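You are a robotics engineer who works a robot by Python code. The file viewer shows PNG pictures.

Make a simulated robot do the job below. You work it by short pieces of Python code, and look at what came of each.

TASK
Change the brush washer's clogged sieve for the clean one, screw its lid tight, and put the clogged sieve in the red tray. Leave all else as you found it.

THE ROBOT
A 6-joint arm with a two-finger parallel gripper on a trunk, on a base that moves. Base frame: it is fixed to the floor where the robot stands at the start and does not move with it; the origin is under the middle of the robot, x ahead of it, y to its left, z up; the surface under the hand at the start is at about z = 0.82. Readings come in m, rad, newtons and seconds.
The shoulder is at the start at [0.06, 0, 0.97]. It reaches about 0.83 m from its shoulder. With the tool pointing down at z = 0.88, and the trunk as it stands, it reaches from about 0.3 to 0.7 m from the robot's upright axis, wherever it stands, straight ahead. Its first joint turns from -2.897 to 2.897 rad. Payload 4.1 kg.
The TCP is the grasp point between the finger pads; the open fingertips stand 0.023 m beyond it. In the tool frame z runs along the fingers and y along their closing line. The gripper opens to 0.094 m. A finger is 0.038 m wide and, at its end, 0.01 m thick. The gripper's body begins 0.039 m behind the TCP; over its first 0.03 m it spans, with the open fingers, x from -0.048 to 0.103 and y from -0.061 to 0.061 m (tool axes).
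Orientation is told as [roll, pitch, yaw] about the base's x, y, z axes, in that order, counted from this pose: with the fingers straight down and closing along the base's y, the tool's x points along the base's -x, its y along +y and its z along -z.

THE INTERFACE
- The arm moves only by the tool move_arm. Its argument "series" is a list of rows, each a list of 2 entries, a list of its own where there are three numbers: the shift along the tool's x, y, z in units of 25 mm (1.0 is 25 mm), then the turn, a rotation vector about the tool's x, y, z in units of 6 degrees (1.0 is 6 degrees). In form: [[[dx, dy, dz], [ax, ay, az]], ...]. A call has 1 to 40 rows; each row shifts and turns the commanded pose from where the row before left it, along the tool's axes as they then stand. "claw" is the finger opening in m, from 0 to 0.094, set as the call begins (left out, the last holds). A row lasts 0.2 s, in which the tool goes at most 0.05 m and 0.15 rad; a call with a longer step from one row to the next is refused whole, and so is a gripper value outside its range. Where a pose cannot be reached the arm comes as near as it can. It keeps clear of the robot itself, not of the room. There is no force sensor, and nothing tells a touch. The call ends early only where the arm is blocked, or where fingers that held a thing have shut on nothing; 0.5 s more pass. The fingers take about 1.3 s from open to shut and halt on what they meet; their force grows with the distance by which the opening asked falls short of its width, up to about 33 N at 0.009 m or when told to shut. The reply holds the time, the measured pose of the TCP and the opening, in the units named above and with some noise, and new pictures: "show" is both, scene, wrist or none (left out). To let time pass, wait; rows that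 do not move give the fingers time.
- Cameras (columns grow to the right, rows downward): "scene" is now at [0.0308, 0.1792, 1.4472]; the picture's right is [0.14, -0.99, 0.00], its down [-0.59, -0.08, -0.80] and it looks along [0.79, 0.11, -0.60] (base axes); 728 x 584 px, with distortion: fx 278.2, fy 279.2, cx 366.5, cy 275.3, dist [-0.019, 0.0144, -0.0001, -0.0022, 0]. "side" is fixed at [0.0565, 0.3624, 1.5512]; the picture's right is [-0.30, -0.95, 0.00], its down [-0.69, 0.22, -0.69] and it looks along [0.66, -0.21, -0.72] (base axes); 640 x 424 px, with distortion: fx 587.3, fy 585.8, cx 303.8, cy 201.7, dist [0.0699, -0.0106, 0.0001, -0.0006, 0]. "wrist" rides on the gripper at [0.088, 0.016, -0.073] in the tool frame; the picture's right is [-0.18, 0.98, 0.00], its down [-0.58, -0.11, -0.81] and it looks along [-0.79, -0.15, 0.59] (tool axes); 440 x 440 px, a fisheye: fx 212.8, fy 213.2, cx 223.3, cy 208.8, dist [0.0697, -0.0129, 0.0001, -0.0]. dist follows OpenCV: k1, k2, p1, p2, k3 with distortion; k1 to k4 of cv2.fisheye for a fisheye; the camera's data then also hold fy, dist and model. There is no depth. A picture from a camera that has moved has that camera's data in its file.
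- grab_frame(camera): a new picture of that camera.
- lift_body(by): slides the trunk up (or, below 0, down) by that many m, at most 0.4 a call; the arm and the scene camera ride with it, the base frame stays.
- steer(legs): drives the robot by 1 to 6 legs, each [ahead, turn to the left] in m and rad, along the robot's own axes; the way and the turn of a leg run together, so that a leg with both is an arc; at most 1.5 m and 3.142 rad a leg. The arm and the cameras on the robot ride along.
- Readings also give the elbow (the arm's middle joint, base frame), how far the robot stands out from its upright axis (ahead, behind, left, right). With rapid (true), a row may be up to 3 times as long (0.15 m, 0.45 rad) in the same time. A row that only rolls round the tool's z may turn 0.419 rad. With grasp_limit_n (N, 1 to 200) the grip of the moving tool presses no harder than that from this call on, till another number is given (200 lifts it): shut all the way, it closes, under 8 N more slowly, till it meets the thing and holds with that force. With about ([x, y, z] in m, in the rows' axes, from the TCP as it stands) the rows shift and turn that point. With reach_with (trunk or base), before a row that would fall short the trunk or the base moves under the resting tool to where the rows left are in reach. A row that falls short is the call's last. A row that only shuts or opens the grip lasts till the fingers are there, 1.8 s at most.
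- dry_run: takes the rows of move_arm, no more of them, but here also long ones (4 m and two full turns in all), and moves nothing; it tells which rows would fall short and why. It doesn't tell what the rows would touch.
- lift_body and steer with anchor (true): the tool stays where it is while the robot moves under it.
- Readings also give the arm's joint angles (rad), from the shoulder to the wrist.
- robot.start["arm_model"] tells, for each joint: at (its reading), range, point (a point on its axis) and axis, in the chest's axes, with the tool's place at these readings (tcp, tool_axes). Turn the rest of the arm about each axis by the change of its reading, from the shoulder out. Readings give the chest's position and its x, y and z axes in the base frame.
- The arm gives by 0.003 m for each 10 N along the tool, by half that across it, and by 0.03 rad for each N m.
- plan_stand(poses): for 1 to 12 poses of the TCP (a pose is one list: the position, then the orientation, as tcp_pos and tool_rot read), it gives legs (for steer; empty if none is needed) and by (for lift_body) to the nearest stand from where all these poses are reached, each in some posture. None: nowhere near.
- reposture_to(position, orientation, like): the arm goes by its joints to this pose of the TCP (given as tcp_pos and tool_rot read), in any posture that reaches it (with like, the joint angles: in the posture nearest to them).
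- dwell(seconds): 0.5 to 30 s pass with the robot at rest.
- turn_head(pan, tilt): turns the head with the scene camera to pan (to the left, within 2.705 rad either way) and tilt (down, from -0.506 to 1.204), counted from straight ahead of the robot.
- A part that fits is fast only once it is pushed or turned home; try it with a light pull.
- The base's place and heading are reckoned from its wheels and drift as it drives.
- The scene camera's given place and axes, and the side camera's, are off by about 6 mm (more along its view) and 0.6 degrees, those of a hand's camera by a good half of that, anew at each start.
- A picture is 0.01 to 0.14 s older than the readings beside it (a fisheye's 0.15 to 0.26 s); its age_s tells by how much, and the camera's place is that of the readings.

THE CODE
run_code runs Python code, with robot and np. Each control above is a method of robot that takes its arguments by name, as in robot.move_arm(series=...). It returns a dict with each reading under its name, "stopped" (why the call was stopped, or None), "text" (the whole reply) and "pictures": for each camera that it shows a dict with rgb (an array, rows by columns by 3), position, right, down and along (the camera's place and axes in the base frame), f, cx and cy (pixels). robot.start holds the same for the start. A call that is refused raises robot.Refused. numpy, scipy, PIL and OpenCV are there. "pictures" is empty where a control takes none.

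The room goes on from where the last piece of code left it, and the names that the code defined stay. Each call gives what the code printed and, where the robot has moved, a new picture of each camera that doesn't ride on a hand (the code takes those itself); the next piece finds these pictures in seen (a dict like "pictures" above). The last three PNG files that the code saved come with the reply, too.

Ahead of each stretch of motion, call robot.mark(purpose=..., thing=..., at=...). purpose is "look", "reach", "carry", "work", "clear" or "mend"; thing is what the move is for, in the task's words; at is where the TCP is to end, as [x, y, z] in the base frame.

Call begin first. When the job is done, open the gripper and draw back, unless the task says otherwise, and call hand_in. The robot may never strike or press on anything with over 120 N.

Request:
begin()

```text
The code runs in /workdir/runs/start0.
t: 0.0
tcp_pos: [0.3609, 0.0502, 0.987]
tool_rot: [0.001, 0.001, 0.001]
gripper_width: 0.0939
joint angles: [-0.166, -0.152, 0.0, 2.199, 0.0, 1.094, 0.166]
elbow: [0.0503, 0.0014, 1.2873]
trunk travel left (down, up): [-0.4, 0.19]
robot x, y, heading: [-0.001, -0.0029, 0.002]
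stands out: [0.408, 0.255, 0.288, 0.268]
chest position: [-0.0011, -0.0006, 0.974]
chest axes: [[1.0, 0.0, 0.0], [0.0, 1.0, -0.0001], [0.0, 0.0001, 1.0]]
head pan, tilt: [0.14, 0.642]
at 0 s; pictures: scene, side
```

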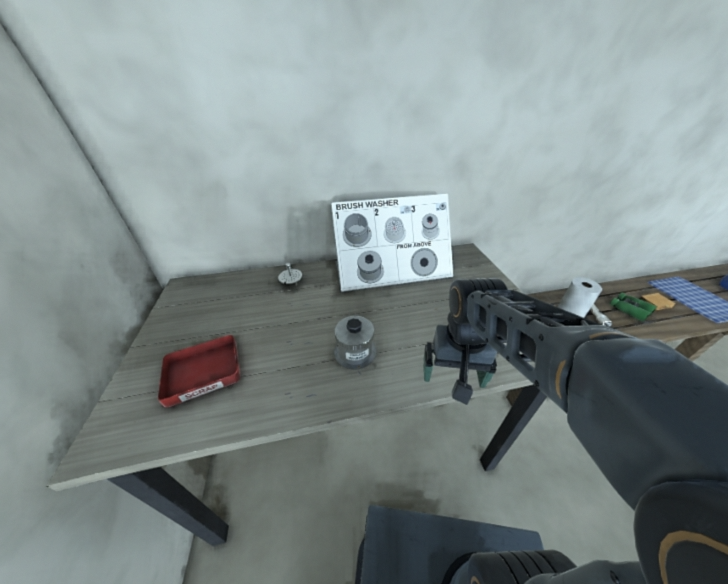

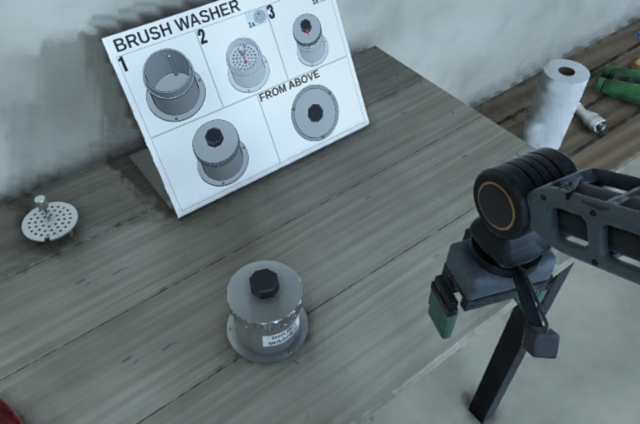

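```python
import cv2, json
from PIL import Image
s=robot.start
print({k:(v if k not in('pictures','text') else None) for k,v in s.items()})
for c,p in s['pictures'].items():
    print(c,{k:v for k,v in p.items() if k!='rgb'})
def crop(rgb,x0,y0,x1,y1,sc,name):
    im=Image.fromarray(np.asarray(rgb,dtype=np.uint8)).crop((x0,y0,x1,y1)).resize(((x1-x0)*sc,(y1-y0)*sc),Image.BICUBIC); im.save(name)
P=s['pictures']
crop(P['side']['rgb'],90,0,390,230,4,'a.png')
crop(P['side']['rgb'],200,240,340,380,7,'b.png')
crop(P['side']['rgb'],0,175,110,265,9,'c.png')
```

```text
{'stopped': None, 'text': None, 't': 0.0, 'tcp_pos': [0.3609, 0.0502, 0.987], 'tool_rot': [0.001, 0.001, 0.001], 'gripper_width': 0.0939, 'joint angles': [-0.166, -0.152, 0.0, 2.199, 0.0, 1.094, 0.166], 'elbow': [0.0503, 0.0014, 1.2873], 'trunk travel left (down, up)': [-0.4, 0.19], 'robot x, y, heading': [-0.001, -0.0029, 0.002], 'stands out': [0.408, 0.255, 0.288, 0.268], 'chest position': [-0.0011, -0.0006, 0.974], 'chest axes': [[1.0, 0.0, 0.0], [0.0, 1.0, -0.0001], [0.0, 0.0001, 1.0]], 'head pan, tilt': [0.14, 0.642], 'pictures': None, 'arm_model': {'at': [-0.16511, -0.15219, 0.0, 2.19894, 0.0, 1.09485, 0.16511], 'range': [[-2.86234, 2.86234], [-1.46608, 2.05949], [0.0, 0.0], [0.03491, 2.56563], [-2.86234, 2.86234], [-2.00713, 2.00713], [-3.00197, 3.00197]], 'point': [[0.06, -0.0001, -0.1638], [0.06, -0.0001, -0.0029], [0.046, -0.0024, 0.0896], [0.0487, -0.002, 0.3111], [0.1596, 0.0165, 0.2939], [0.3604, 0.05, 0.189], [0.3604, 0.05, 0.119]], 'axis': [[0.0, 0.0001, -1.0], [-0.1644, 0.9864, 0.0001], [0.0, 0.0, 0.0], [-0.1644, 0.9864, 0.0001], [0.8768, 0.1461, -0.4582], [-0.1644, 0.9864, 0.0], [0.0, 0.0, -1.0]], 'slides': [False, False, False, False, False, False, False], 'tcp': [0.3604, 0.05, 0.012], 'tool_axes':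 [[-1.0, 0.0, 0.0], [0.0, 1.0, 0.0], [0.0, 0.0, -1.0]]}}
scene {'position': array([0.0308, 0.1792, 1.4472]), 'right': array([ 1.390e-01, -9.903e-01,  1.000e-04]), 'down': array([-0.5938, -0.0834, -0.8003]), 'along': array([ 0.7925,  0.1112, -0.5996]), 'f': 278.2, 'cx': 366.5, 'cy': 275.3, 'fy': 279.2, 'dist': array([-0.019 ,  0.0144, -0.0001, -0.0022,  0.    ]), 'model': 'radial', 'age_s': 0.086}
wrist {'position': array([0.273 , 0.0663, 1.0602]), 'right': array([1.844e-01, 9.828e-01, 9.000e-04]), 'down': array([ 0.5822, -0.11  ,  0.8056]), 'along': array([ 0.7919, -0.148 , -0.5925]), 'f': 212.8, 'cx': 223.3, 'cy': 208.8, 'fy': 213.2, 'dist': array([ 0.0697, -0.0129,  0.0001, -0.    ]), 'model': 'fisheye', 'age_s': 0.228}
side {'position': array([0.0565, 0.3624, 1.5512]), 'right': array([-0.301 , -0.9536,  0.    ]), 'down': array([-0.6906,  0.218 , -0.6896]), 'along': array([ 0.6576, -0.2076, -0.7242]), 'f': 587.3, 'cx': 303.8, 'cy': 201.7, 'fy': 585.8, 'dist': array([ 0.0699, -0.0106,  0.0001, -0.0006,  0.    ]), 'model': 'radial', 'age_s': 0.081}
at 0 s; pictures: a.png, b.png, c.png
```

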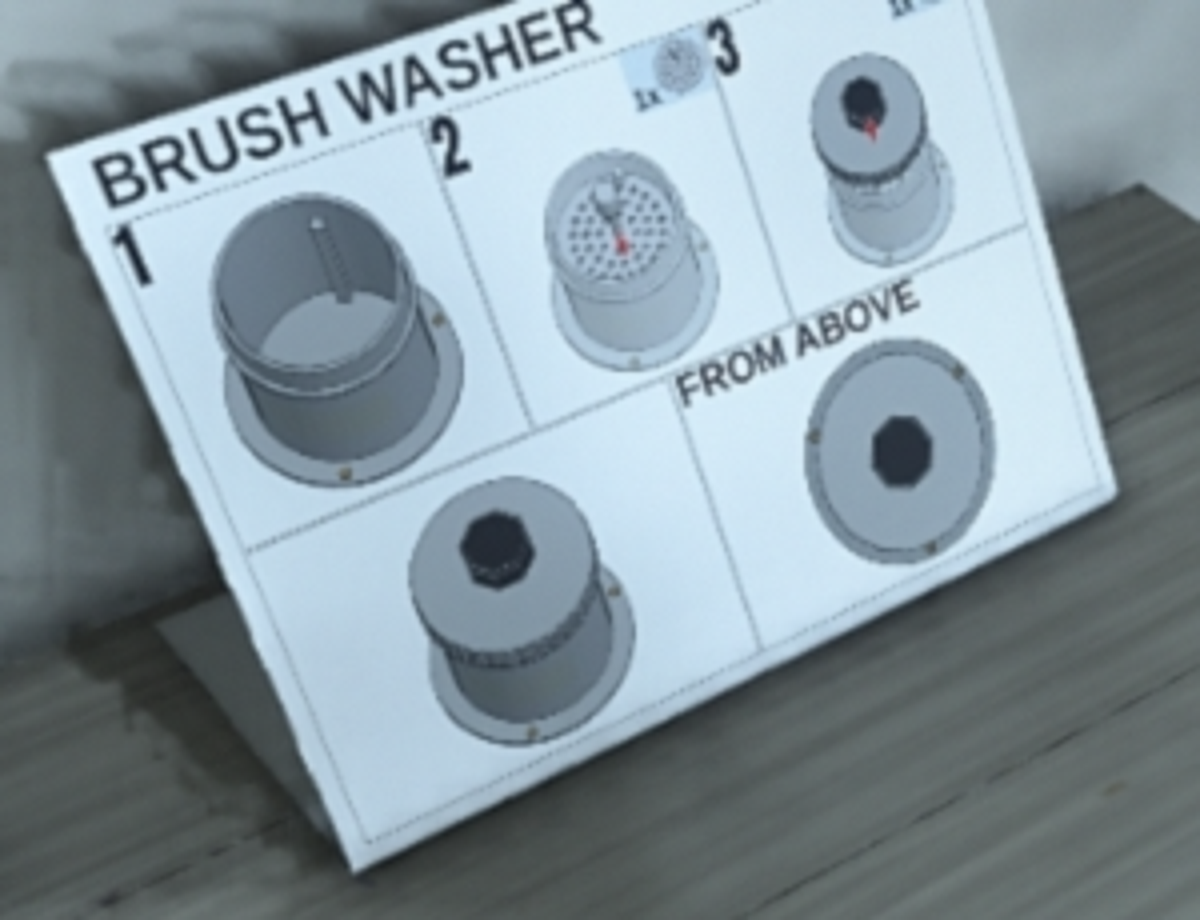

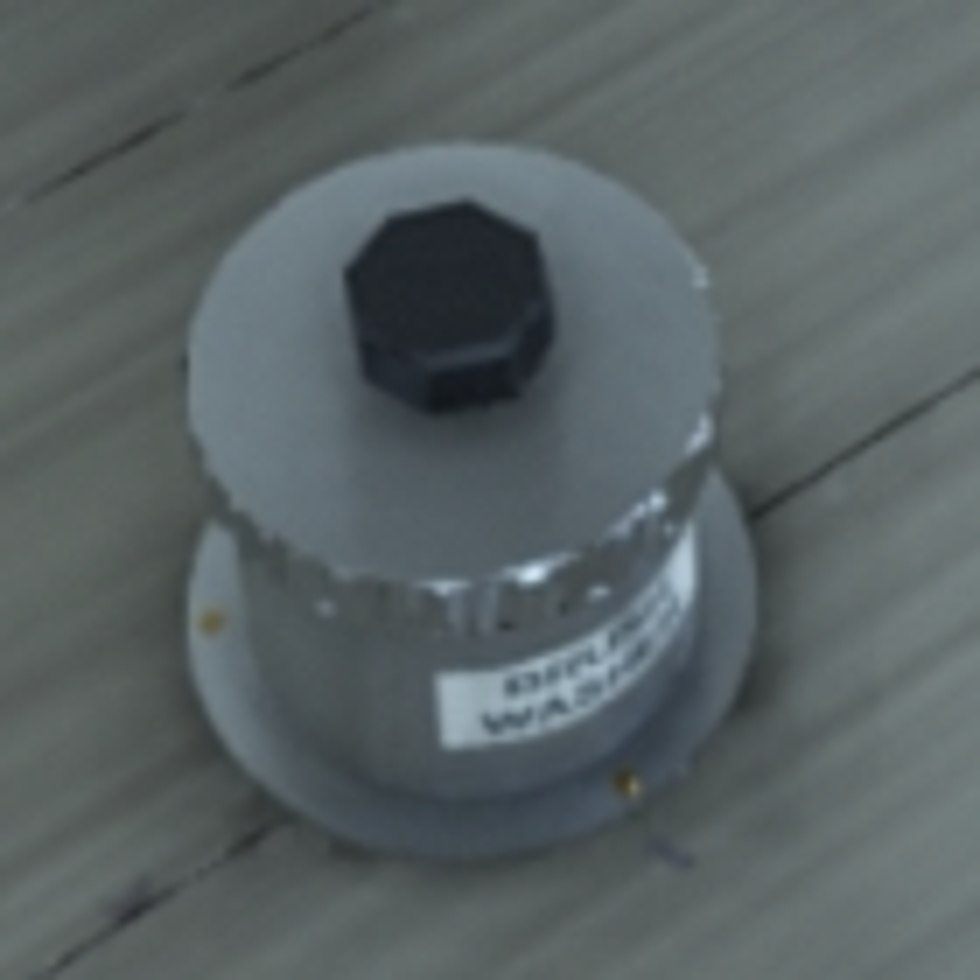

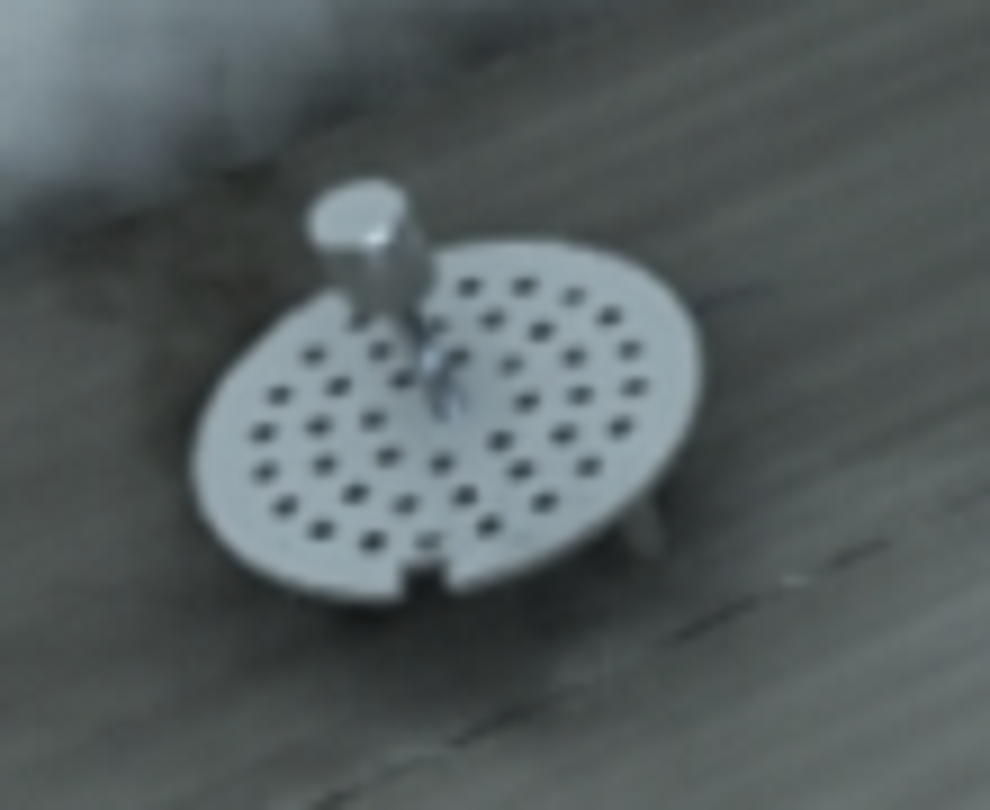

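```python
from scipy.spatial.transform import Rotation as Rot
from scipy.optimize import least_squares
def camR(p): return np.array([p['right'],p['down'],p['along']],float)
def K(p): return np.array([[p['f'],0,p['cx']],[0,p.get('fy',p['f']),p['cy']],[0,0,1.]])
def proj(p,X):
    X=np.atleast_2d(np.array(X,float)); Xc=(X-np.array(p['position']))@camR(p).T
    if p['model']=='fisheye':
        r=np.hypot(Xc[:,0],Xc[:,1]); th=np.arctan2(r,Xc[:,2]); k=p['dist']
        td=th*(1+k[0]*th**2+k[1]*th**4+k[2]*th**6+k[3]*th**8)
        return np.stack([p['f']*td*Xc[:,0]/r+p['cx'],p['fy']*td*Xc[:,1]/r+p['cy']],1)
    uv,_=cv2.projectPoints(Xc.reshape(-1,1,3),np.zeros(3),np.zeros(3),K(p),np.array(p['dist'],float))
    return uv.reshape(-1,2)
def ray(p,uv):
    uv=np.array(uv,float).reshape(-1,1,2)
    if p['model']=='fisheye':
        x=(uv[:,0,0]-p['cx'])/p['f']; y=(uv[:,0,1]-p['cy'])/p['fy']; td=np.hypot(x,y); th=td.copy(); k=p['dist']
        for i in range(20): th=td/(1+k[0]*th**2+k[1]*th**4+k[2]*th**6+k[3]*th**8)
        d=np.stack([np.sin(th)*x/td,np.sin(th)*y/td,np.cos(th)],1)
    else:
        n=cv2.undistortPoints(uv,K(p),np.array(p['dist'],float)).reshape(-1,2)
        d=np.c_[n,np.ones(len(n))]
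    d=d@camR(p); return d/np.linalg.norm(d,axis=1,keepdims=True)
def onz(p,uv,z):
    d=ray(p,uv); o=np.array(p['position']); return o+d*((z-o[2])/d[:,2:3])
def tri(obs):
    A=np.zeros((3,3));b=np.zeros(3);L=[]
    for p,uv in obs:
        d=ray(p,uv)[0];o=np.array(p['position']);M=np.eye(3)-np.outer(d,d);A+=M;b+=M@o;L.append((M,o))
    X=np.linalg.solve(A,b); return X,[np.linalg.norm(M@(X-o)) for M,o in L]
def avg(cam,n=8):
    ims=[];ps=[]
    for i in range(n):
        r=robot.grab_frame(camera=cam); p=r['pictures'][cam]; ims.append(np.asarray(p['rgb'],float)); ps.append(p)
    p=dict(p); p['rgb']=np.mean(ims,0)
    for k in ('position','right','down','along'): p[k]=np.mean([q[k] for q in ps],0)
    return p
def crop(rgb,x0,y0,x1,y1,sc,name,pts=None,gain=None,lines=None):
    a=np.asarray(rgb,float)[y0:y1,x0:x1]
    if gain:
        lo,hi=np.percentile(a,0.5),np.percentile(a,99.7); a=(a-lo)/(hi-lo)*255
    im=cv2.resize(a.astype(np.float32),None,fx=sc,fy=sc,interpolation=cv2.INTER_CUBIC)
    im=np.ascontiguousarray(np.clip(im,0,255).astype(np.uint8))
    if pts is not None:
        for u,v in pts: cv2.circle(im,(int(round((u-x0+.5)*sc-.5)),int(round((v-y0+.5)*sc-.5))),1,(255,0,0),-1)
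    Image.fromarray(im).save(name)
def unc(u,v,x0,y0,sc): return [(u+.5)/sc-.5+x0,(v+.5)/sc-.5+y0]
S0=avg('side',10);C0=avg('scene',10);W0=avg('wrist',6)
print(robot.grab_frame(camera='wrist')['text'])
crop(C0['rgb'],260,240,400,380,7,'a.png')
crop(W0['rgb'],0,0,440,440,2,'b.png')
crop(C0['rgb'],140,320,260,420,8,'c.png')
```

```text
taken
at 0 s; pictures: a.png, b.png, c.png
```

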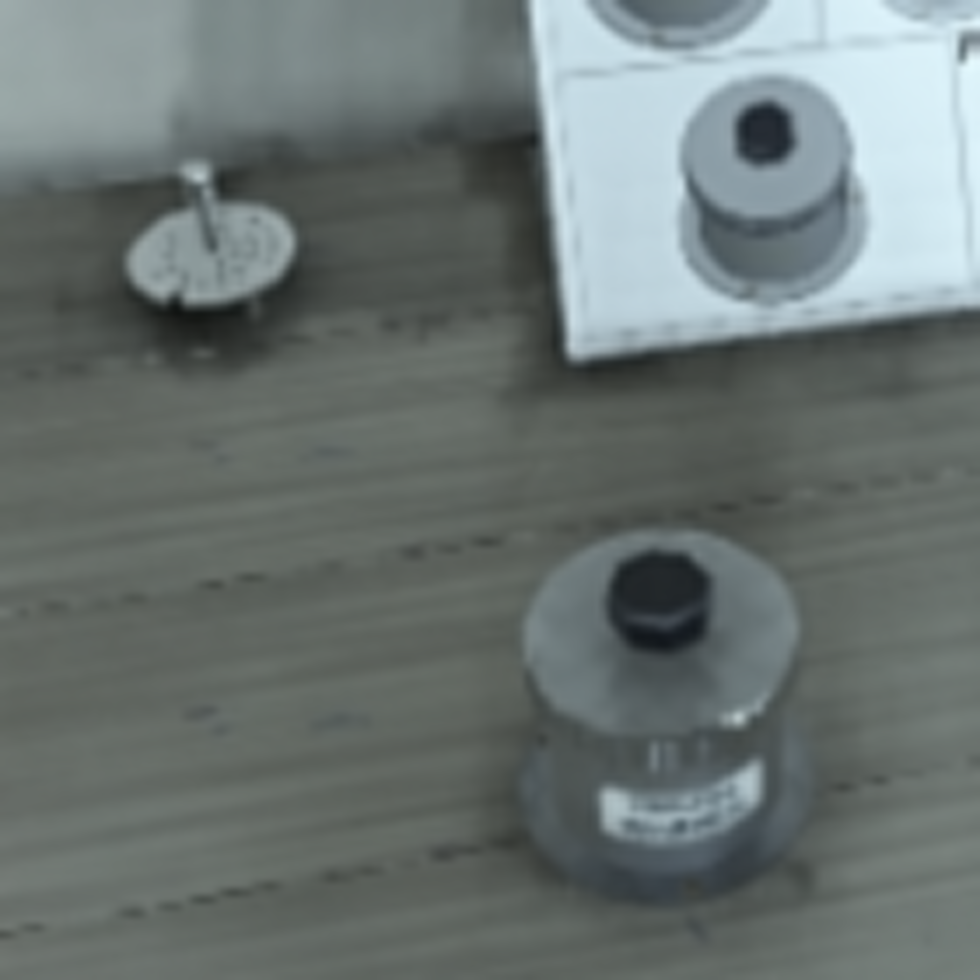

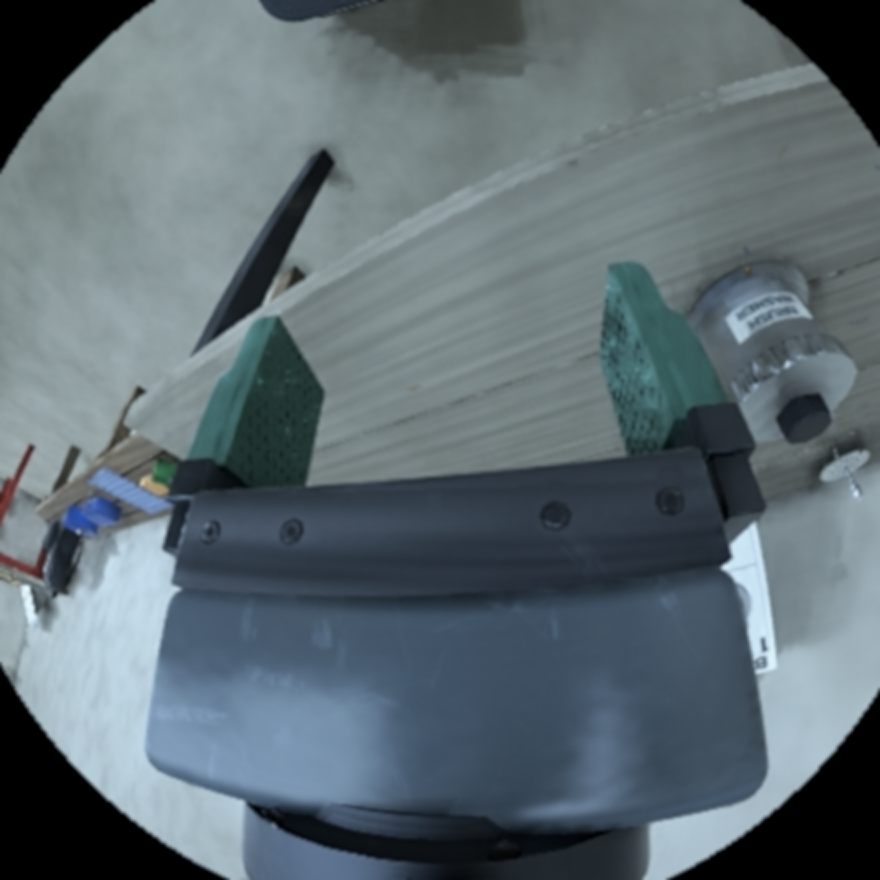

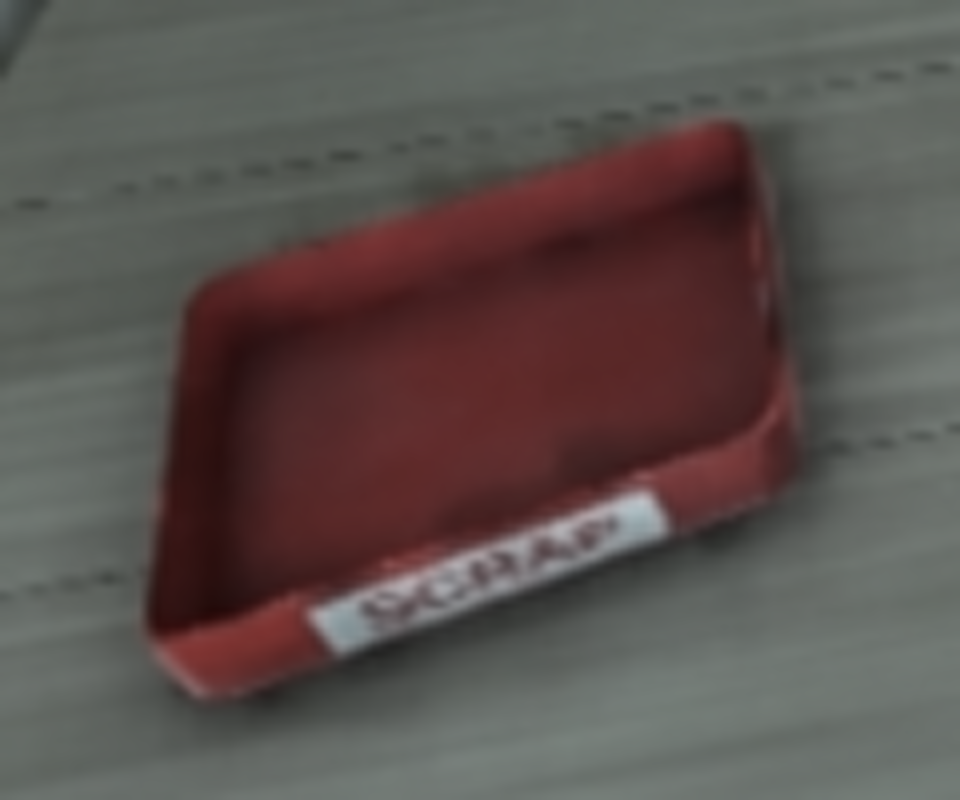

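```python
crop(W0['rgb'],330,115,440,255,7,'a.png',gain=1)
crop(S0['rgb'],200,240,340,380,7,'b.png',gain=1)
crop(C0['rgb'],320,180,465,300,7,'c.png')
```

```text
at 0 s; pictures: a.png, b.png, c.png
```

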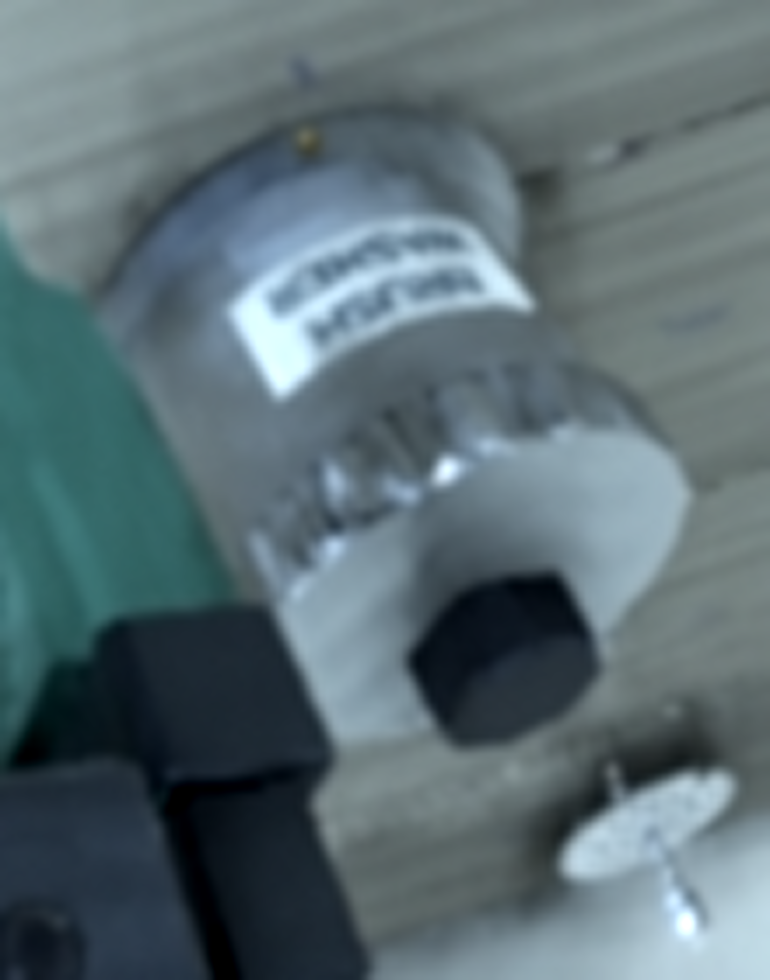

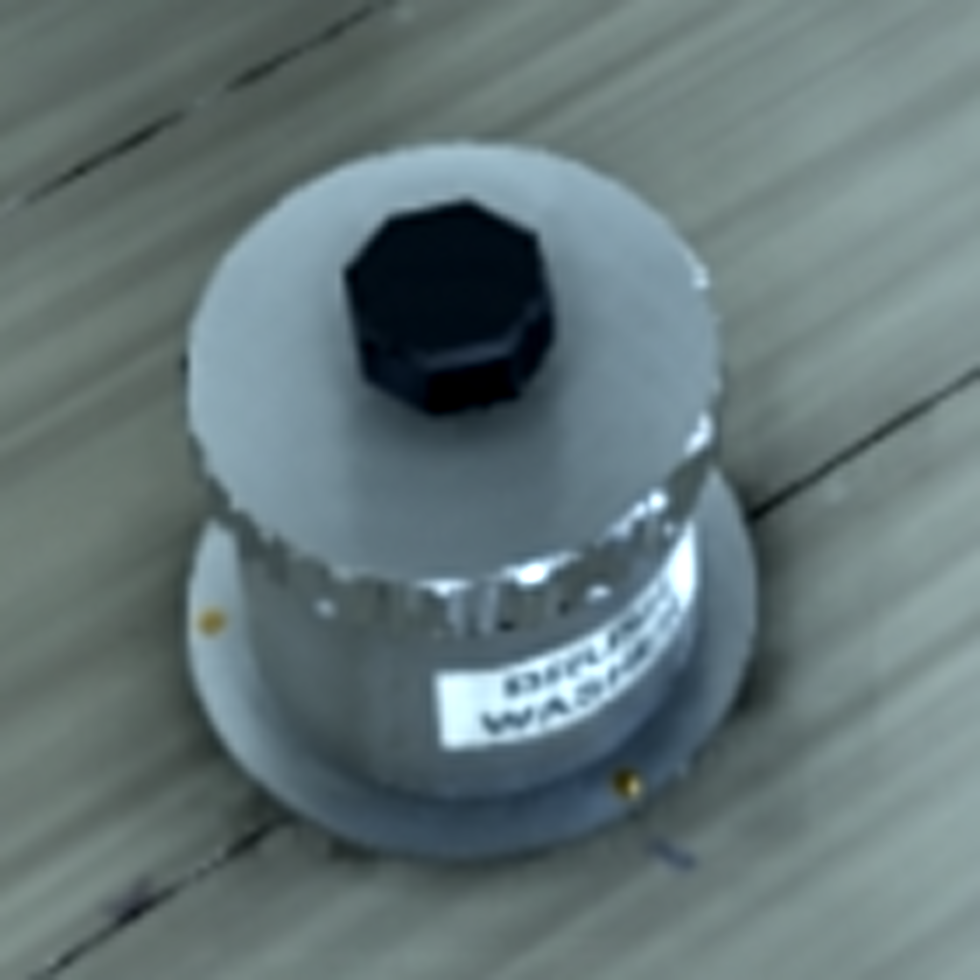

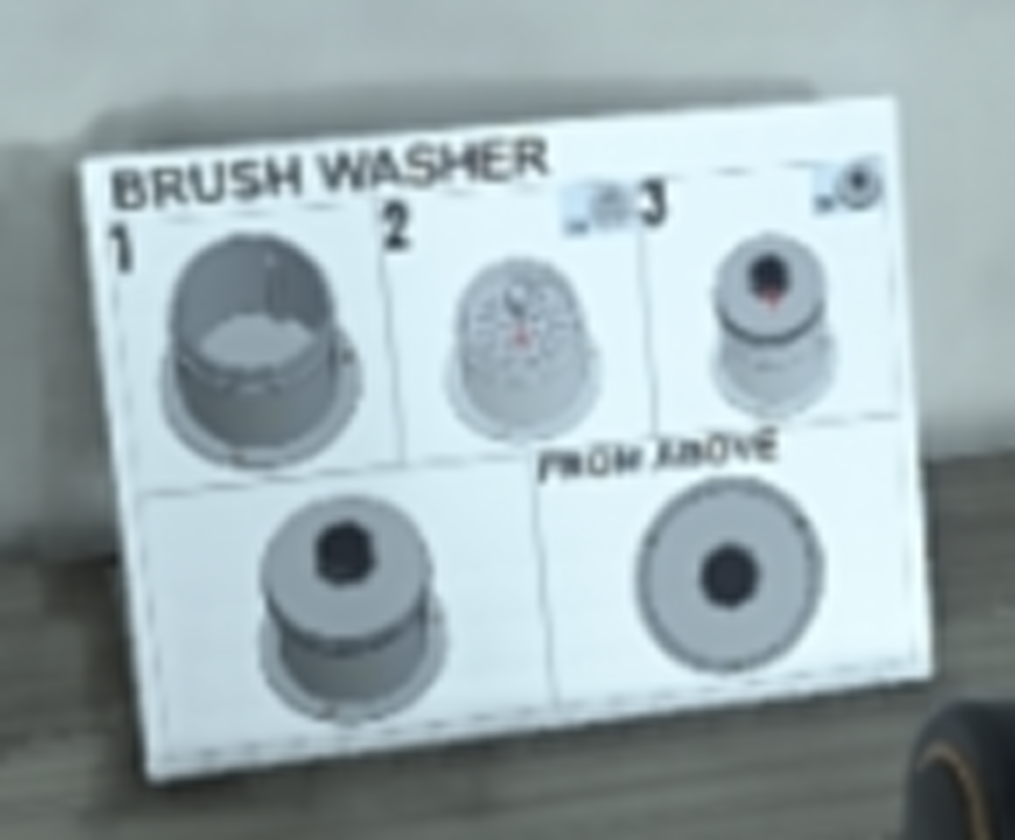

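```python
fs=lambda u,v:unc(u,v,200,240,7); fw=lambda u,v:unc(u,v,330,115,7); fc=lambda u,v:unc(u,v,260,240,7); fs2=lambda u,v:unc(u,v,0,175,9)
pts={
'knobtop':[(S0,fs(445,279)),(W0,fw(521,686)),(C0,fc(660,586))],
'screw':[(S0,fs(626,784)),(W0,fw(307,141)),(C0,fc(692,886))],
'labelBL':[(S0,fs(443,749)),(C0,fc(606,835))],
'labelTL':[(S0,fs(437,675)),(C0,fc(600,787)),(W0,fw(538,309))],
'labelTR':[(C0,fc(760,758)),(W0,fw(278,398))],
'labelBR':[(C0,fc(760,803)),(W0,fw(229,309))],
'mark':[(S0,fs(672,854)),(W0,fw(303,72)),(C0,fc(697,926))],
'sievetop':[(S0,fs2(358,214)),(W0,fw(686,922)),(C0,fc(196,170))],
'sievec':[(S0,fs2(447,412)),(W0,fw(649,832)),(C0,fc(213,250))],
'notch':[(S0,fs2(425,580)),(W0,fw(702,773)),(C0,fc(174,299))],
}
for k,o in pts.items():
    X,e=tri(o);print(k,X.round(4),np.round(e,4))
    if len(o)==3:
        print('    ',[tri([o[i],o[j]])[0].round(4) for i,j in((0,1),(1,2),(0,2))])
print(onz(S0,[fs(672,854)],0.82),onz(W0,[fw(303,72)],0.82),onz(C0,[fc(697,926)],0.82))
ft=lambda u,v:unc(u,v,140,320,8)
print('tray',onz(C0,[ft(190,285),ft(745,112),ft(790,420),ft(145,645)],0.85))
print('table',onz(C0,[[50,487],[170,279],[473,244],[530,381]],0.82))
print('sheet',onz(C0,[[341,291],[453,277]],0.82), onz(S0,[[179,218],[369,123]],0.82))
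```

```text
knobtop [0.509  0.2771 0.9266] [0.0028 0.0015 0.004 ]
     [array([0.5069, 0.2757, 0.9258]), array([0.5148, 0.2805, 0.9233]), array([0.4972, 0.2771, 0.9419])]
screw [0.4582 0.2589 0.8195] [0.0035 0.0024 0.0058]
     [array([0.456 , 0.2577, 0.8178]), array([0.4641, 0.262 , 0.8142]), array([0.4459, 0.2596, 0.8414])]
labelBL [0.4572 0.2925 0.8512] [0.0024 0.0024]
labelTL [0.4639 0.2931 0.8673] [0.0028 0.0039 0.0013]
     [array([0.4546, 0.2928, 0.882 ]), array([0.4681, 0.2957, 0.8643]), array([0.4622, 0.2921, 0.8664])]
labelTR [0.4927 0.2403 0.8603] [0.0019 0.0019]
labelBR [0.4917 0.2401 0.8343] [0.0023 0.0023]
mark [0.4424 0.2544 0.8173] [0.0037 0.0028 0.0064]
     [array([0.4401, 0.2531, 0.8154]), array([0.4481, 0.2574, 0.812 ]), array([0.4297, 0.2553, 0.8412])]
sievetop [0.7949 0.5644 0.8855] [0.0039 0.002  0.0056]
     [array([0.7925, 0.561 , 0.8846]), array([0.8081, 0.5751, 0.8798]), array([0.7633, 0.5525, 0.9121])]
sievec [0.7872 0.5609 0.8432] [0.0036 0.0026 0.0038]
     [array([0.7857, 0.5585, 0.8428]), array([0.7971, 0.5679, 0.8392]), array([0.7648, 0.5534, 0.8621])]
notch [0.7499 0.5671 0.8396] [0.0034 0.0021 0.0045]
     [array([0.7483, 0.5641, 0.8393]), array([0.7604, 0.576 , 0.8342]), array([0.7248, 0.5576, 0.8628])]
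[[0.43700072 0.25396358 0.82      ]] [[0.43755377 0.24971315 0.82      ]] [[0.44781547 0.25663986 0.82      ]]
tray [[0.40549097 0.76344292 0.85      ]
 [0.49905118 0.62336724 0.85      ]
 [0.38592711 0.54593974 0.85      ]
 [0.29345863 0.6884563  0.85      ]]
table [[ 0.13292857  0.78352308  0.82      ]
 [ 0.73602865  1.01200682  0.82      ]
 [ 1.15460063 -0.14153199  0.82      ]
 [ 0.47998855 -0.17334092  0.82      ]]
sheet [[ 0.75702666  0.37111588  0.82      ]
 [ 0.89435315 -0.02665061  0.82      ]] [[ 0.74723898  0.36275848  0.82      ]
 [ 0.88621321 -0.03403677  0.82      ]]
at 0 s; pictures: none, as the robot has not moved
```

```python
for poses in ([[0.507,0.276,0.92,0,0,0],[0.507,0.276,1.0,0,0,0],[0.40,0.655,0.89,0,0,0.8],[0.788,0.56,0.88,0,0,0.35]],
              [[0.788,0.56,0.88,0,0,0.35]],
              [[0.788,0.56,0.88,0,-0.3,0.35]],
              [[0.788,0.56,0.88,0,-0.5,0.35]],
              [[0.507,0.276,0.92,0,0,0],[0.40,0.655,0.89,0,0,0.8]]):
    try:
        r=robot.plan_stand(poses=poses); print({k:v for k,v in r.items() if k!='pictures'})
    except Exception as e: print(e)
for z in (0.2,0.3,0.4,0.5): print(z,onz(C0,[[370,506],[540,532]],z))
print('legs',onz(C0,[[222,545],[487,471]],0.0))
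crop(C0['rgb'],0,250,728,584,2,'a.png',gain=1)
```

```text
{'stopped': None, 'text': 'legs: [[0.0, 1.03], [0.4373, 0.0], [0.0, -1.03]]\nby: -0.1', 'legs': [[0.0, 1.03], [0.4373, 0.0], [0.0, -1.03]], 'by': -0.1}
{'stopped': None, 'text': 'legs: [[0.0, 0.785], [0.4243, 0.0], [0.0, -0.524]]\nby: -0.1', 'legs': [[0.0, 0.785], [0.4243, 0.0], [0.0, -0.524]], 'by': -0.1}
{'stopped': None, 'text': 'legs: [[0.0, 1.03], [0.4373, 0.0], [0.0, -1.03]]\nby: -0.1', 'legs': [[0.0, 1.03], [0.4373, 0.0], [0.0, -1.03]], 'by': -0.1}
{'stopped': None, 'text': 'legs: [[0.0, 0.927], [0.375, 0.0], [0.0, -0.927]]\nby: -0.1', 'legs': [[0.0, 0.927], [0.375, 0.0], [0.0, -0.927]], 'by': -0.1}
{'stopped': None, 'text': 'legs: [[0.0, -1.571], [-0.3, 0.0], [0.0, 1.571]]\nby: 0.0', 'legs': [[0.0, -1.571], [-0.3, 0.0], [0.0, 1.571]], 'by': 0.0}
0.2 [[ 0.32709292  0.20657833  0.2       ]
 [ 0.33976477 -0.36938355  0.2       ]]
0.3 [[ 0.30333627  0.20438315  0.3       ]
 [ 0.31499209 -0.32539834  0.3       ]]
0.4 [[ 0.27957962  0.20218796  0.4       ]
 [ 0.29021942 -0.28141313  0.4       ]]
0.5 [[ 0.25582298  0.19999278  0.5       ]
 [ 0.26544675 -0.23742792  0.5       ]]
legs [[ 0.18578395  0.75096989  0.        ]
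 [ 0.56940133 -0.29498941  0.        ]]
at 0 s; pictures: scene, side, a.png
```

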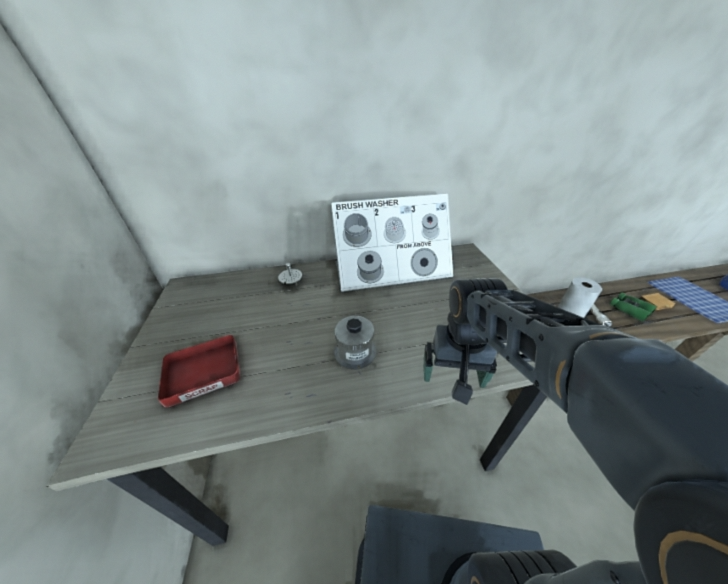

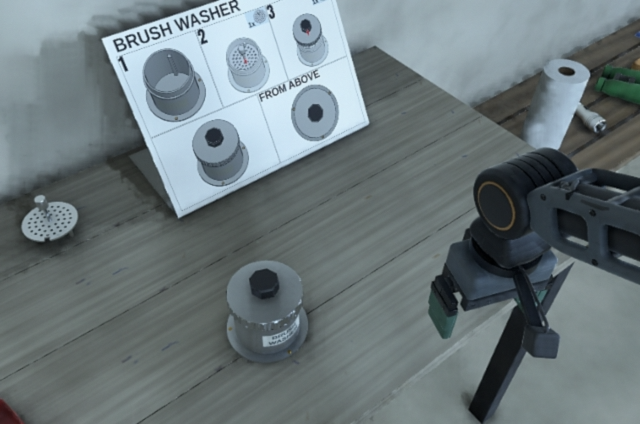

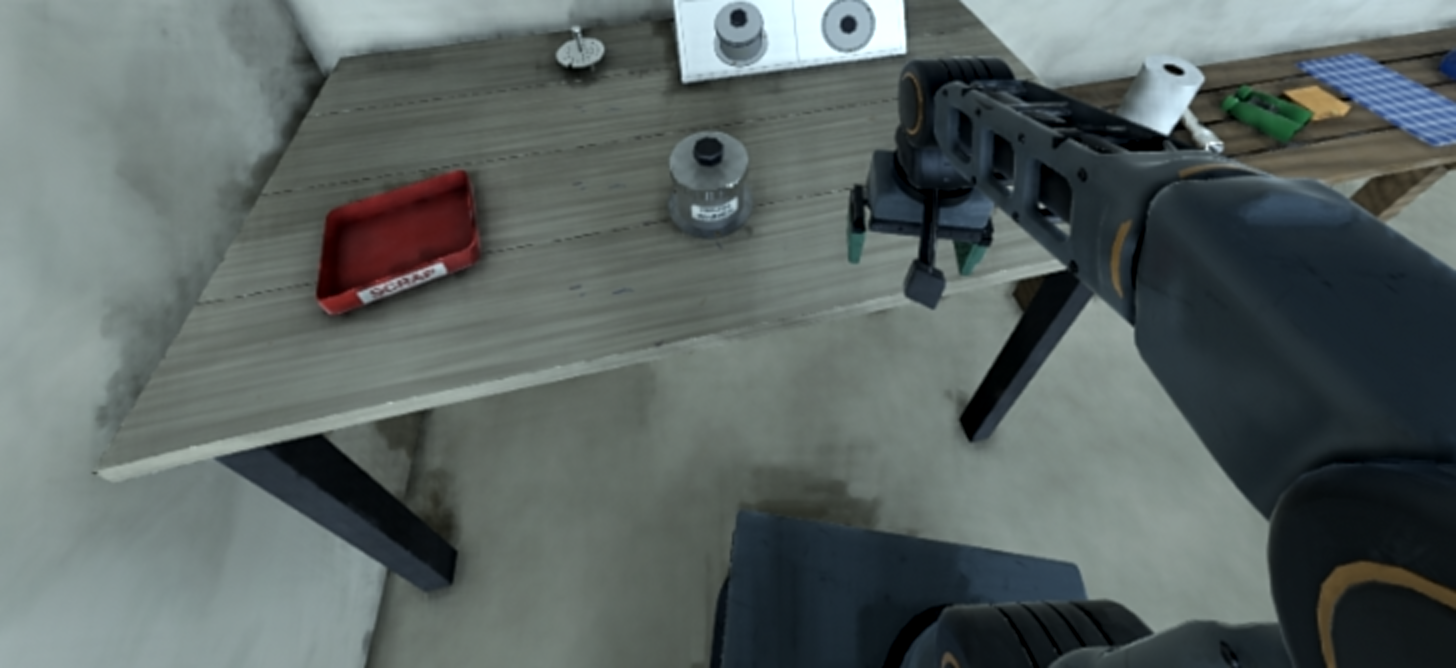

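```python
robot.mark(purpose="look",thing="room between trunk and table",at=[0.361,0.05,0.987])
r=robot.turn_head(pan=-0.2,tilt=1.1)
C1=r['pictures']['scene']
print(r['text'])
crop(C1['rgb'],0,0,728,584,2,'a.png',gain=1)
```

```text
t: 1.3
tcp_pos: [0.3609, 0.0503, 0.9871]
tool_rot: [0.001, 0.001, 0.001]
gripper_width: 0.0939
joint angles: [-0.166, -0.152, 0.0, 2.199, 0.0, 1.094, 0.166]
elbow: [0.0503, 0.0014, 1.2873]
trunk travel left (down, up): [-0.4, 0.19]
robot x, y, heading: [-0.001, -0.0029, 0.002]
stands out: [0.408, 0.255, 0.276, 0.268]
chest position: [-0.0011, -0.0006, 0.974]
chest axes: [[1.0, 0.0, 0.0], [0.0, 1.0, -0.0001], [0.0, 0.0001, 1.0]]
head pan, tilt: [-0.199, 1.1]
at 1 s; pictures: scene, side, a.png
```

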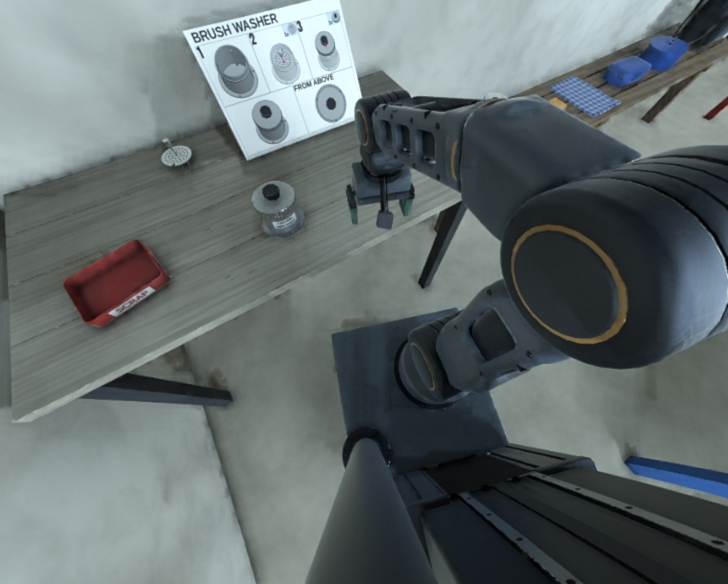

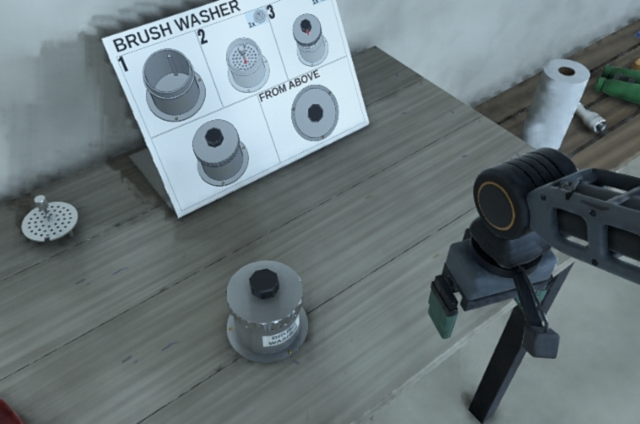

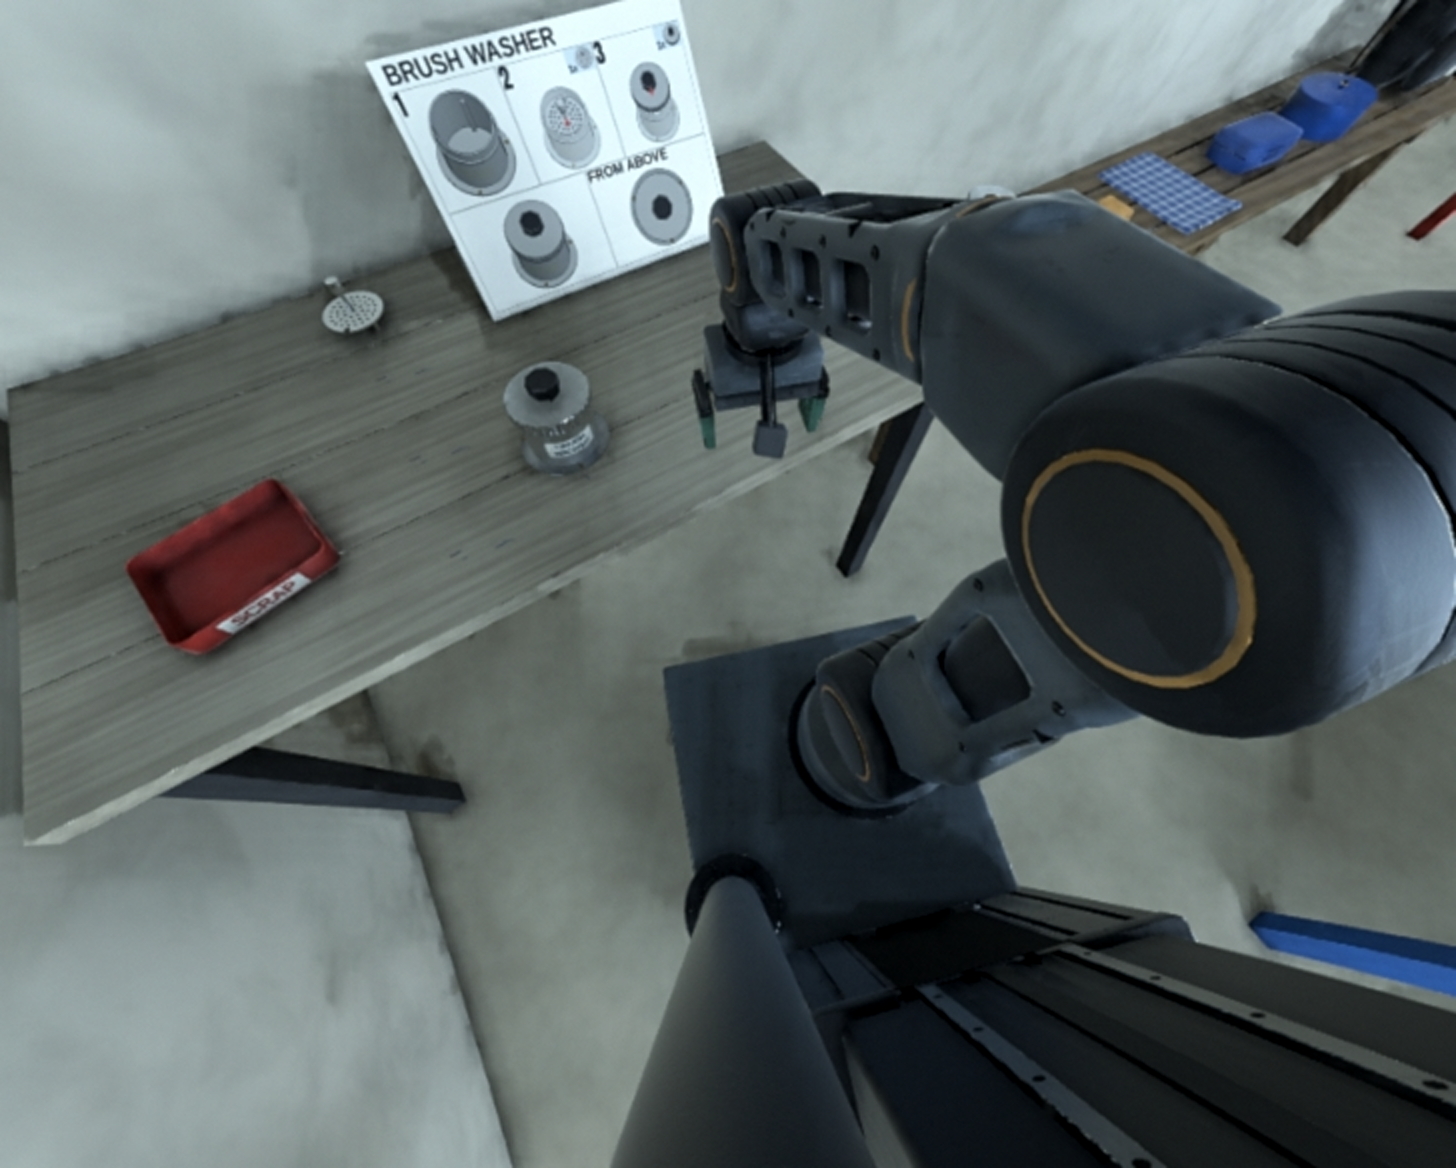

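```python
C1=avg('scene',6)
h=lambda u,v:unc(u,v,0,0,2)
print('plate',onz(C1,[h(664,669),h(915,616),h(1015,888)],0.81))
tb=onz(C1,[h(24,842),h(8,390),h(765,141),h(500,600),h(860,425)],0.82);print('table',tb)
d=tb[0]-tb[4];d/=np.linalg.norm(d);tt=d[:2];nn=np.array([tt[1],-tt[0]]);print(nn,np.arctan2(nn[1],nn[0]))
NT=lambda X:np.c_[np.atleast_2d(X)[:,:2]@nn,np.atleast_2d(X)[:,:2]@tt].round(3)
print(NT(tb))
print('leg',NT(onz(C1,[h(457,783),h(466,800),h(448,814)],0)))
print('wall',NT(onz(C1,[h(368,692),h(410,820),h(508,1160)],0)))
for z in (0.1,0.2,0.3): print('base',z,onz(W0,[h(260,0),h(272,15),h(295,21),h(380,0)],z).round(3), onz(C0,[[364,538],[358,560]],z).round(3))
kv=onz(S0,[fs(*q) for q in [(345,268),(385,215),(465,198),(535,229),(545,290),(505,345),(425,360),(357,328)]],0.926)
c=kv.mean(0);print(c,np.linalg.norm(kv-c,axis=1).round(4),np.degrees(np.arctan2(kv[:,1]-c[1],kv[:,0]-c[0])).round(1)%45)
print(NT([[0.507,0.276,0],[0.787,0.56,0],[0.40,0.655,0]]))
crop(W0['rgb'],100,0,300,80,5,'a.png',gain=1)
crop(C1['rgb'],300,280,560,520,4,'b.png',gain=1)
```

```text
plate [[ 0.17767805  0.19598505  0.81      ]
 [ 0.18117863 -0.09483055  0.81      ]
 [-0.09251923 -0.09559961  0.81      ]]
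table [[ 0.13300976  0.79685965  0.82      ]
 [ 0.73695028  1.01687692  0.82      ]
 [ 1.14969798 -0.14071681  0.82      ]
 [ 0.29053933  0.3673239   0.82      ]
 [ 0.4517343  -0.11117839  0.82      ]]
[0.94356274 0.33119383] 0.3375685300855994
[[ 0.389  0.708]
 [ 1.032  0.715]
 [ 1.038 -0.514]
 [ 0.396  0.25 ]
 [ 0.389 -0.255]]
leg [[0.479 0.647]
 [0.433 0.641]
 [0.426 0.686]]
wall [[ 0.801  0.772]
 [ 0.458  0.764]
 [-0.188  0.764]]
base 0.1 [[ 0.173 -0.276  0.1  ]
 [ 0.211 -0.264  0.1  ]
 [ 0.24  -0.224  0.1  ]
 [ 0.249 -0.055  0.1  ]] [[0.259 0.218 0.1  ]
 [0.202 0.23  0.1  ]]
base 0.2 [[ 0.183 -0.241  0.2  ]
 [ 0.218 -0.229  0.2  ]
 [ 0.243 -0.193  0.2  ]
 [ 0.251 -0.042  0.2  ]] [[0.242 0.215 0.2  ]
 [0.189 0.227 0.2  ]]
base 0.3 [[ 0.194 -0.205  0.3  ]
 [ 0.224 -0.195  0.3  ]
 [ 0.247 -0.163  0.3  ]
 [ 0.254 -0.03   0.3  ]] [[0.225 0.212 0.3  ]
 [0.177 0.223 0.3  ]]
[0.5065455  0.27581163 0.926     ] [0.019  0.019  0.0189 0.0199 0.0188 0.019  0.0185 0.0193] [20.2 21.9 18.9 17.4 19.3 20.4 18.7 17.9]
[[0.57  0.093]
 [0.928 0.268]
 [0.594 0.486]]
at 1 s; pictures: a.png, b.png
```

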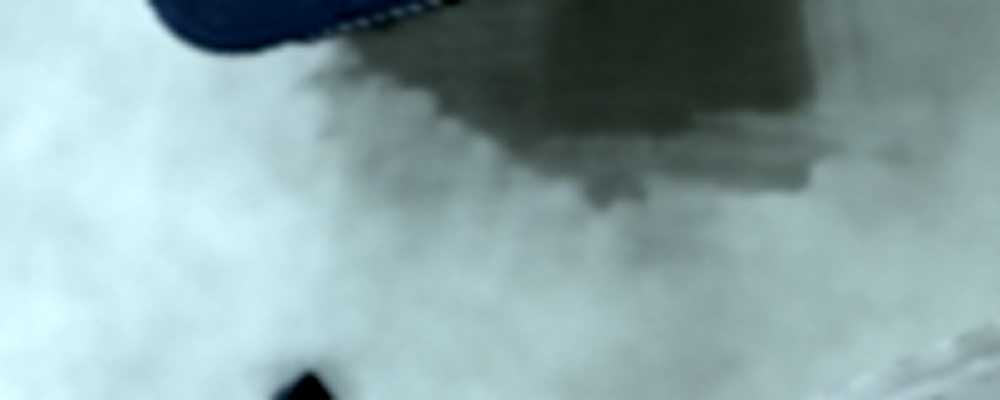

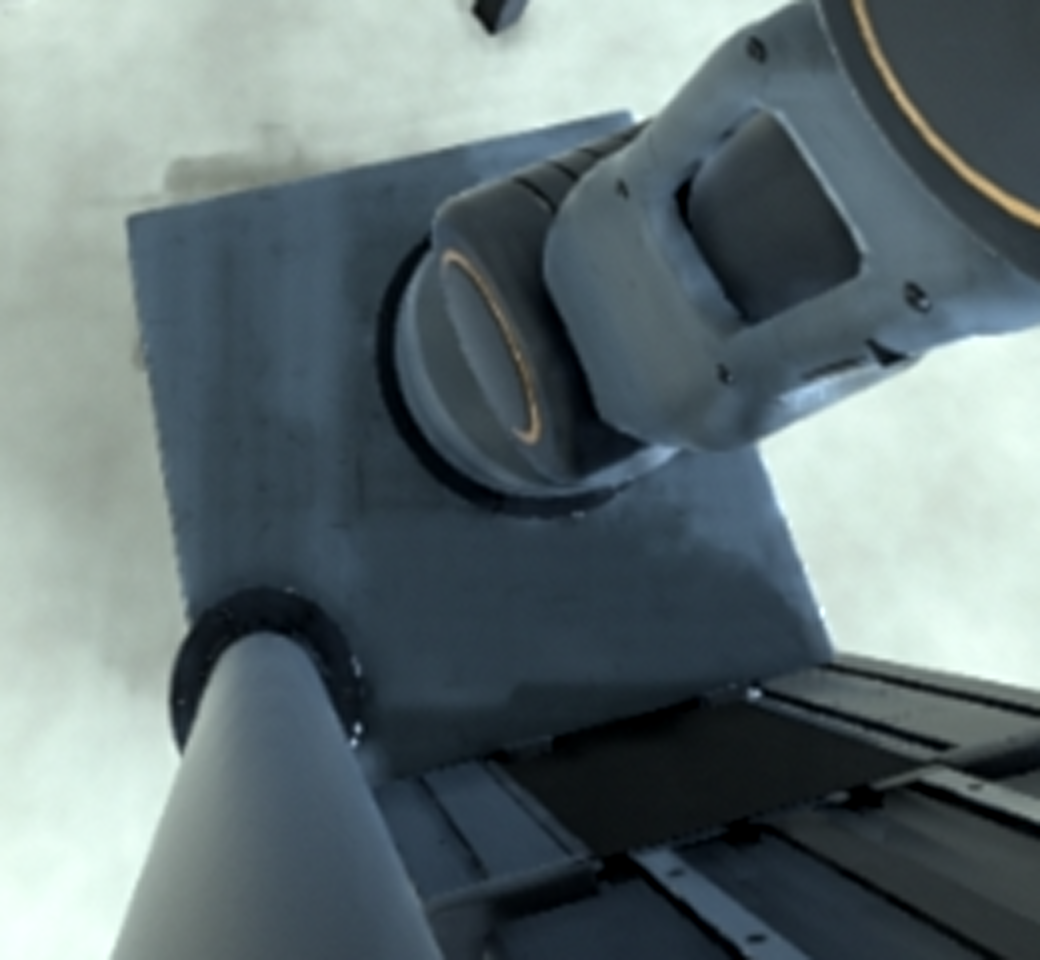

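```python
def drive(p,legs):
    x,y,th=p
    for L,a in legs:
        c=L*np.sinc(a/2/np.pi); x+=c*np.cos(th+a/2); y+=c*np.sin(th+a/2); th+=a
    return np.array([x,y,th])
goal=nn*0.252+tt*0.27
mk=lambda v:[[0.03,float(v[0])],[float(v[1]),0.0],[0.08,float(0.3376-0.002-v[0])]]
v=least_squares(lambda v:drive([-0.001,-0.0029,0.002],mk(v))[:2]-goal,[1.2,0.3]).x
legs=mk(v);print(legs)
robot.mark(purpose="reach",thing="brush washer's lid",at=[0.472,0.505,1.107])
r=robot.lift_body(by=0.12);print(r['text'])
r=robot.steer(legs=legs);print(r['text'])
last=r
```

```text
[[0.03, 1.297505127048627], [0.27818536277878503, 0.0], [0.08, -0.9619051270486271]]
t: 3.3
tcp_pos: [0.361, 0.05, 1.1067]
tool_rot: [0.001, 0.001, 0.001]
gripper_width: 0.0939
joint angles: [-0.168, -0.152, 0.0, 2.201, 0.0, 1.093, 0.168]
elbow: [0.0478, -0.0022, 1.4019]
trunk travel left (down, up): [-0.52, 0.07]
robot x, y, heading: [-0.001, -0.0029, 0.002]
stands out: [0.408, 0.255, 0.276, 0.268]
chest position: [-0.0011, 0.0007, 1.093]
chest axes: [[1.0, 0.0, 0.0], [0.0, 1.0, -0.0001], [0.0, 0.0001, 1.0]]
head pan, tilt: [-0.199, 1.1]
t: 11.2
tcp_pos: [0.4701, 0.5041, 1.1081]
tool_rot: [-0.003, 0.0, 0.329]
gripper_width: 0.0939
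joint angles: [-0.164, -0.154, 0.0, 2.201, 0.0, 1.094, 0.164]
elbow: [0.1918, 0.3527, 1.4019]
trunk travel left (down, up): [-0.52, 0.07]
robot x, y, heading: [0.1495, 0.3416, 0.332]
stands out: [0.408, 0.263, 0.276, 0.268]
chest position: [0.1456, 0.3405, 1.0932]
chest axes: [[0.9461, 0.3238, -0.0002], [-0.3238, 0.9461, 0.0], [0.0002, 0.0001, 1.0]]
head pan, tilt: [-0.199, 1.1]
at 11 s; pictures: scene, side
```

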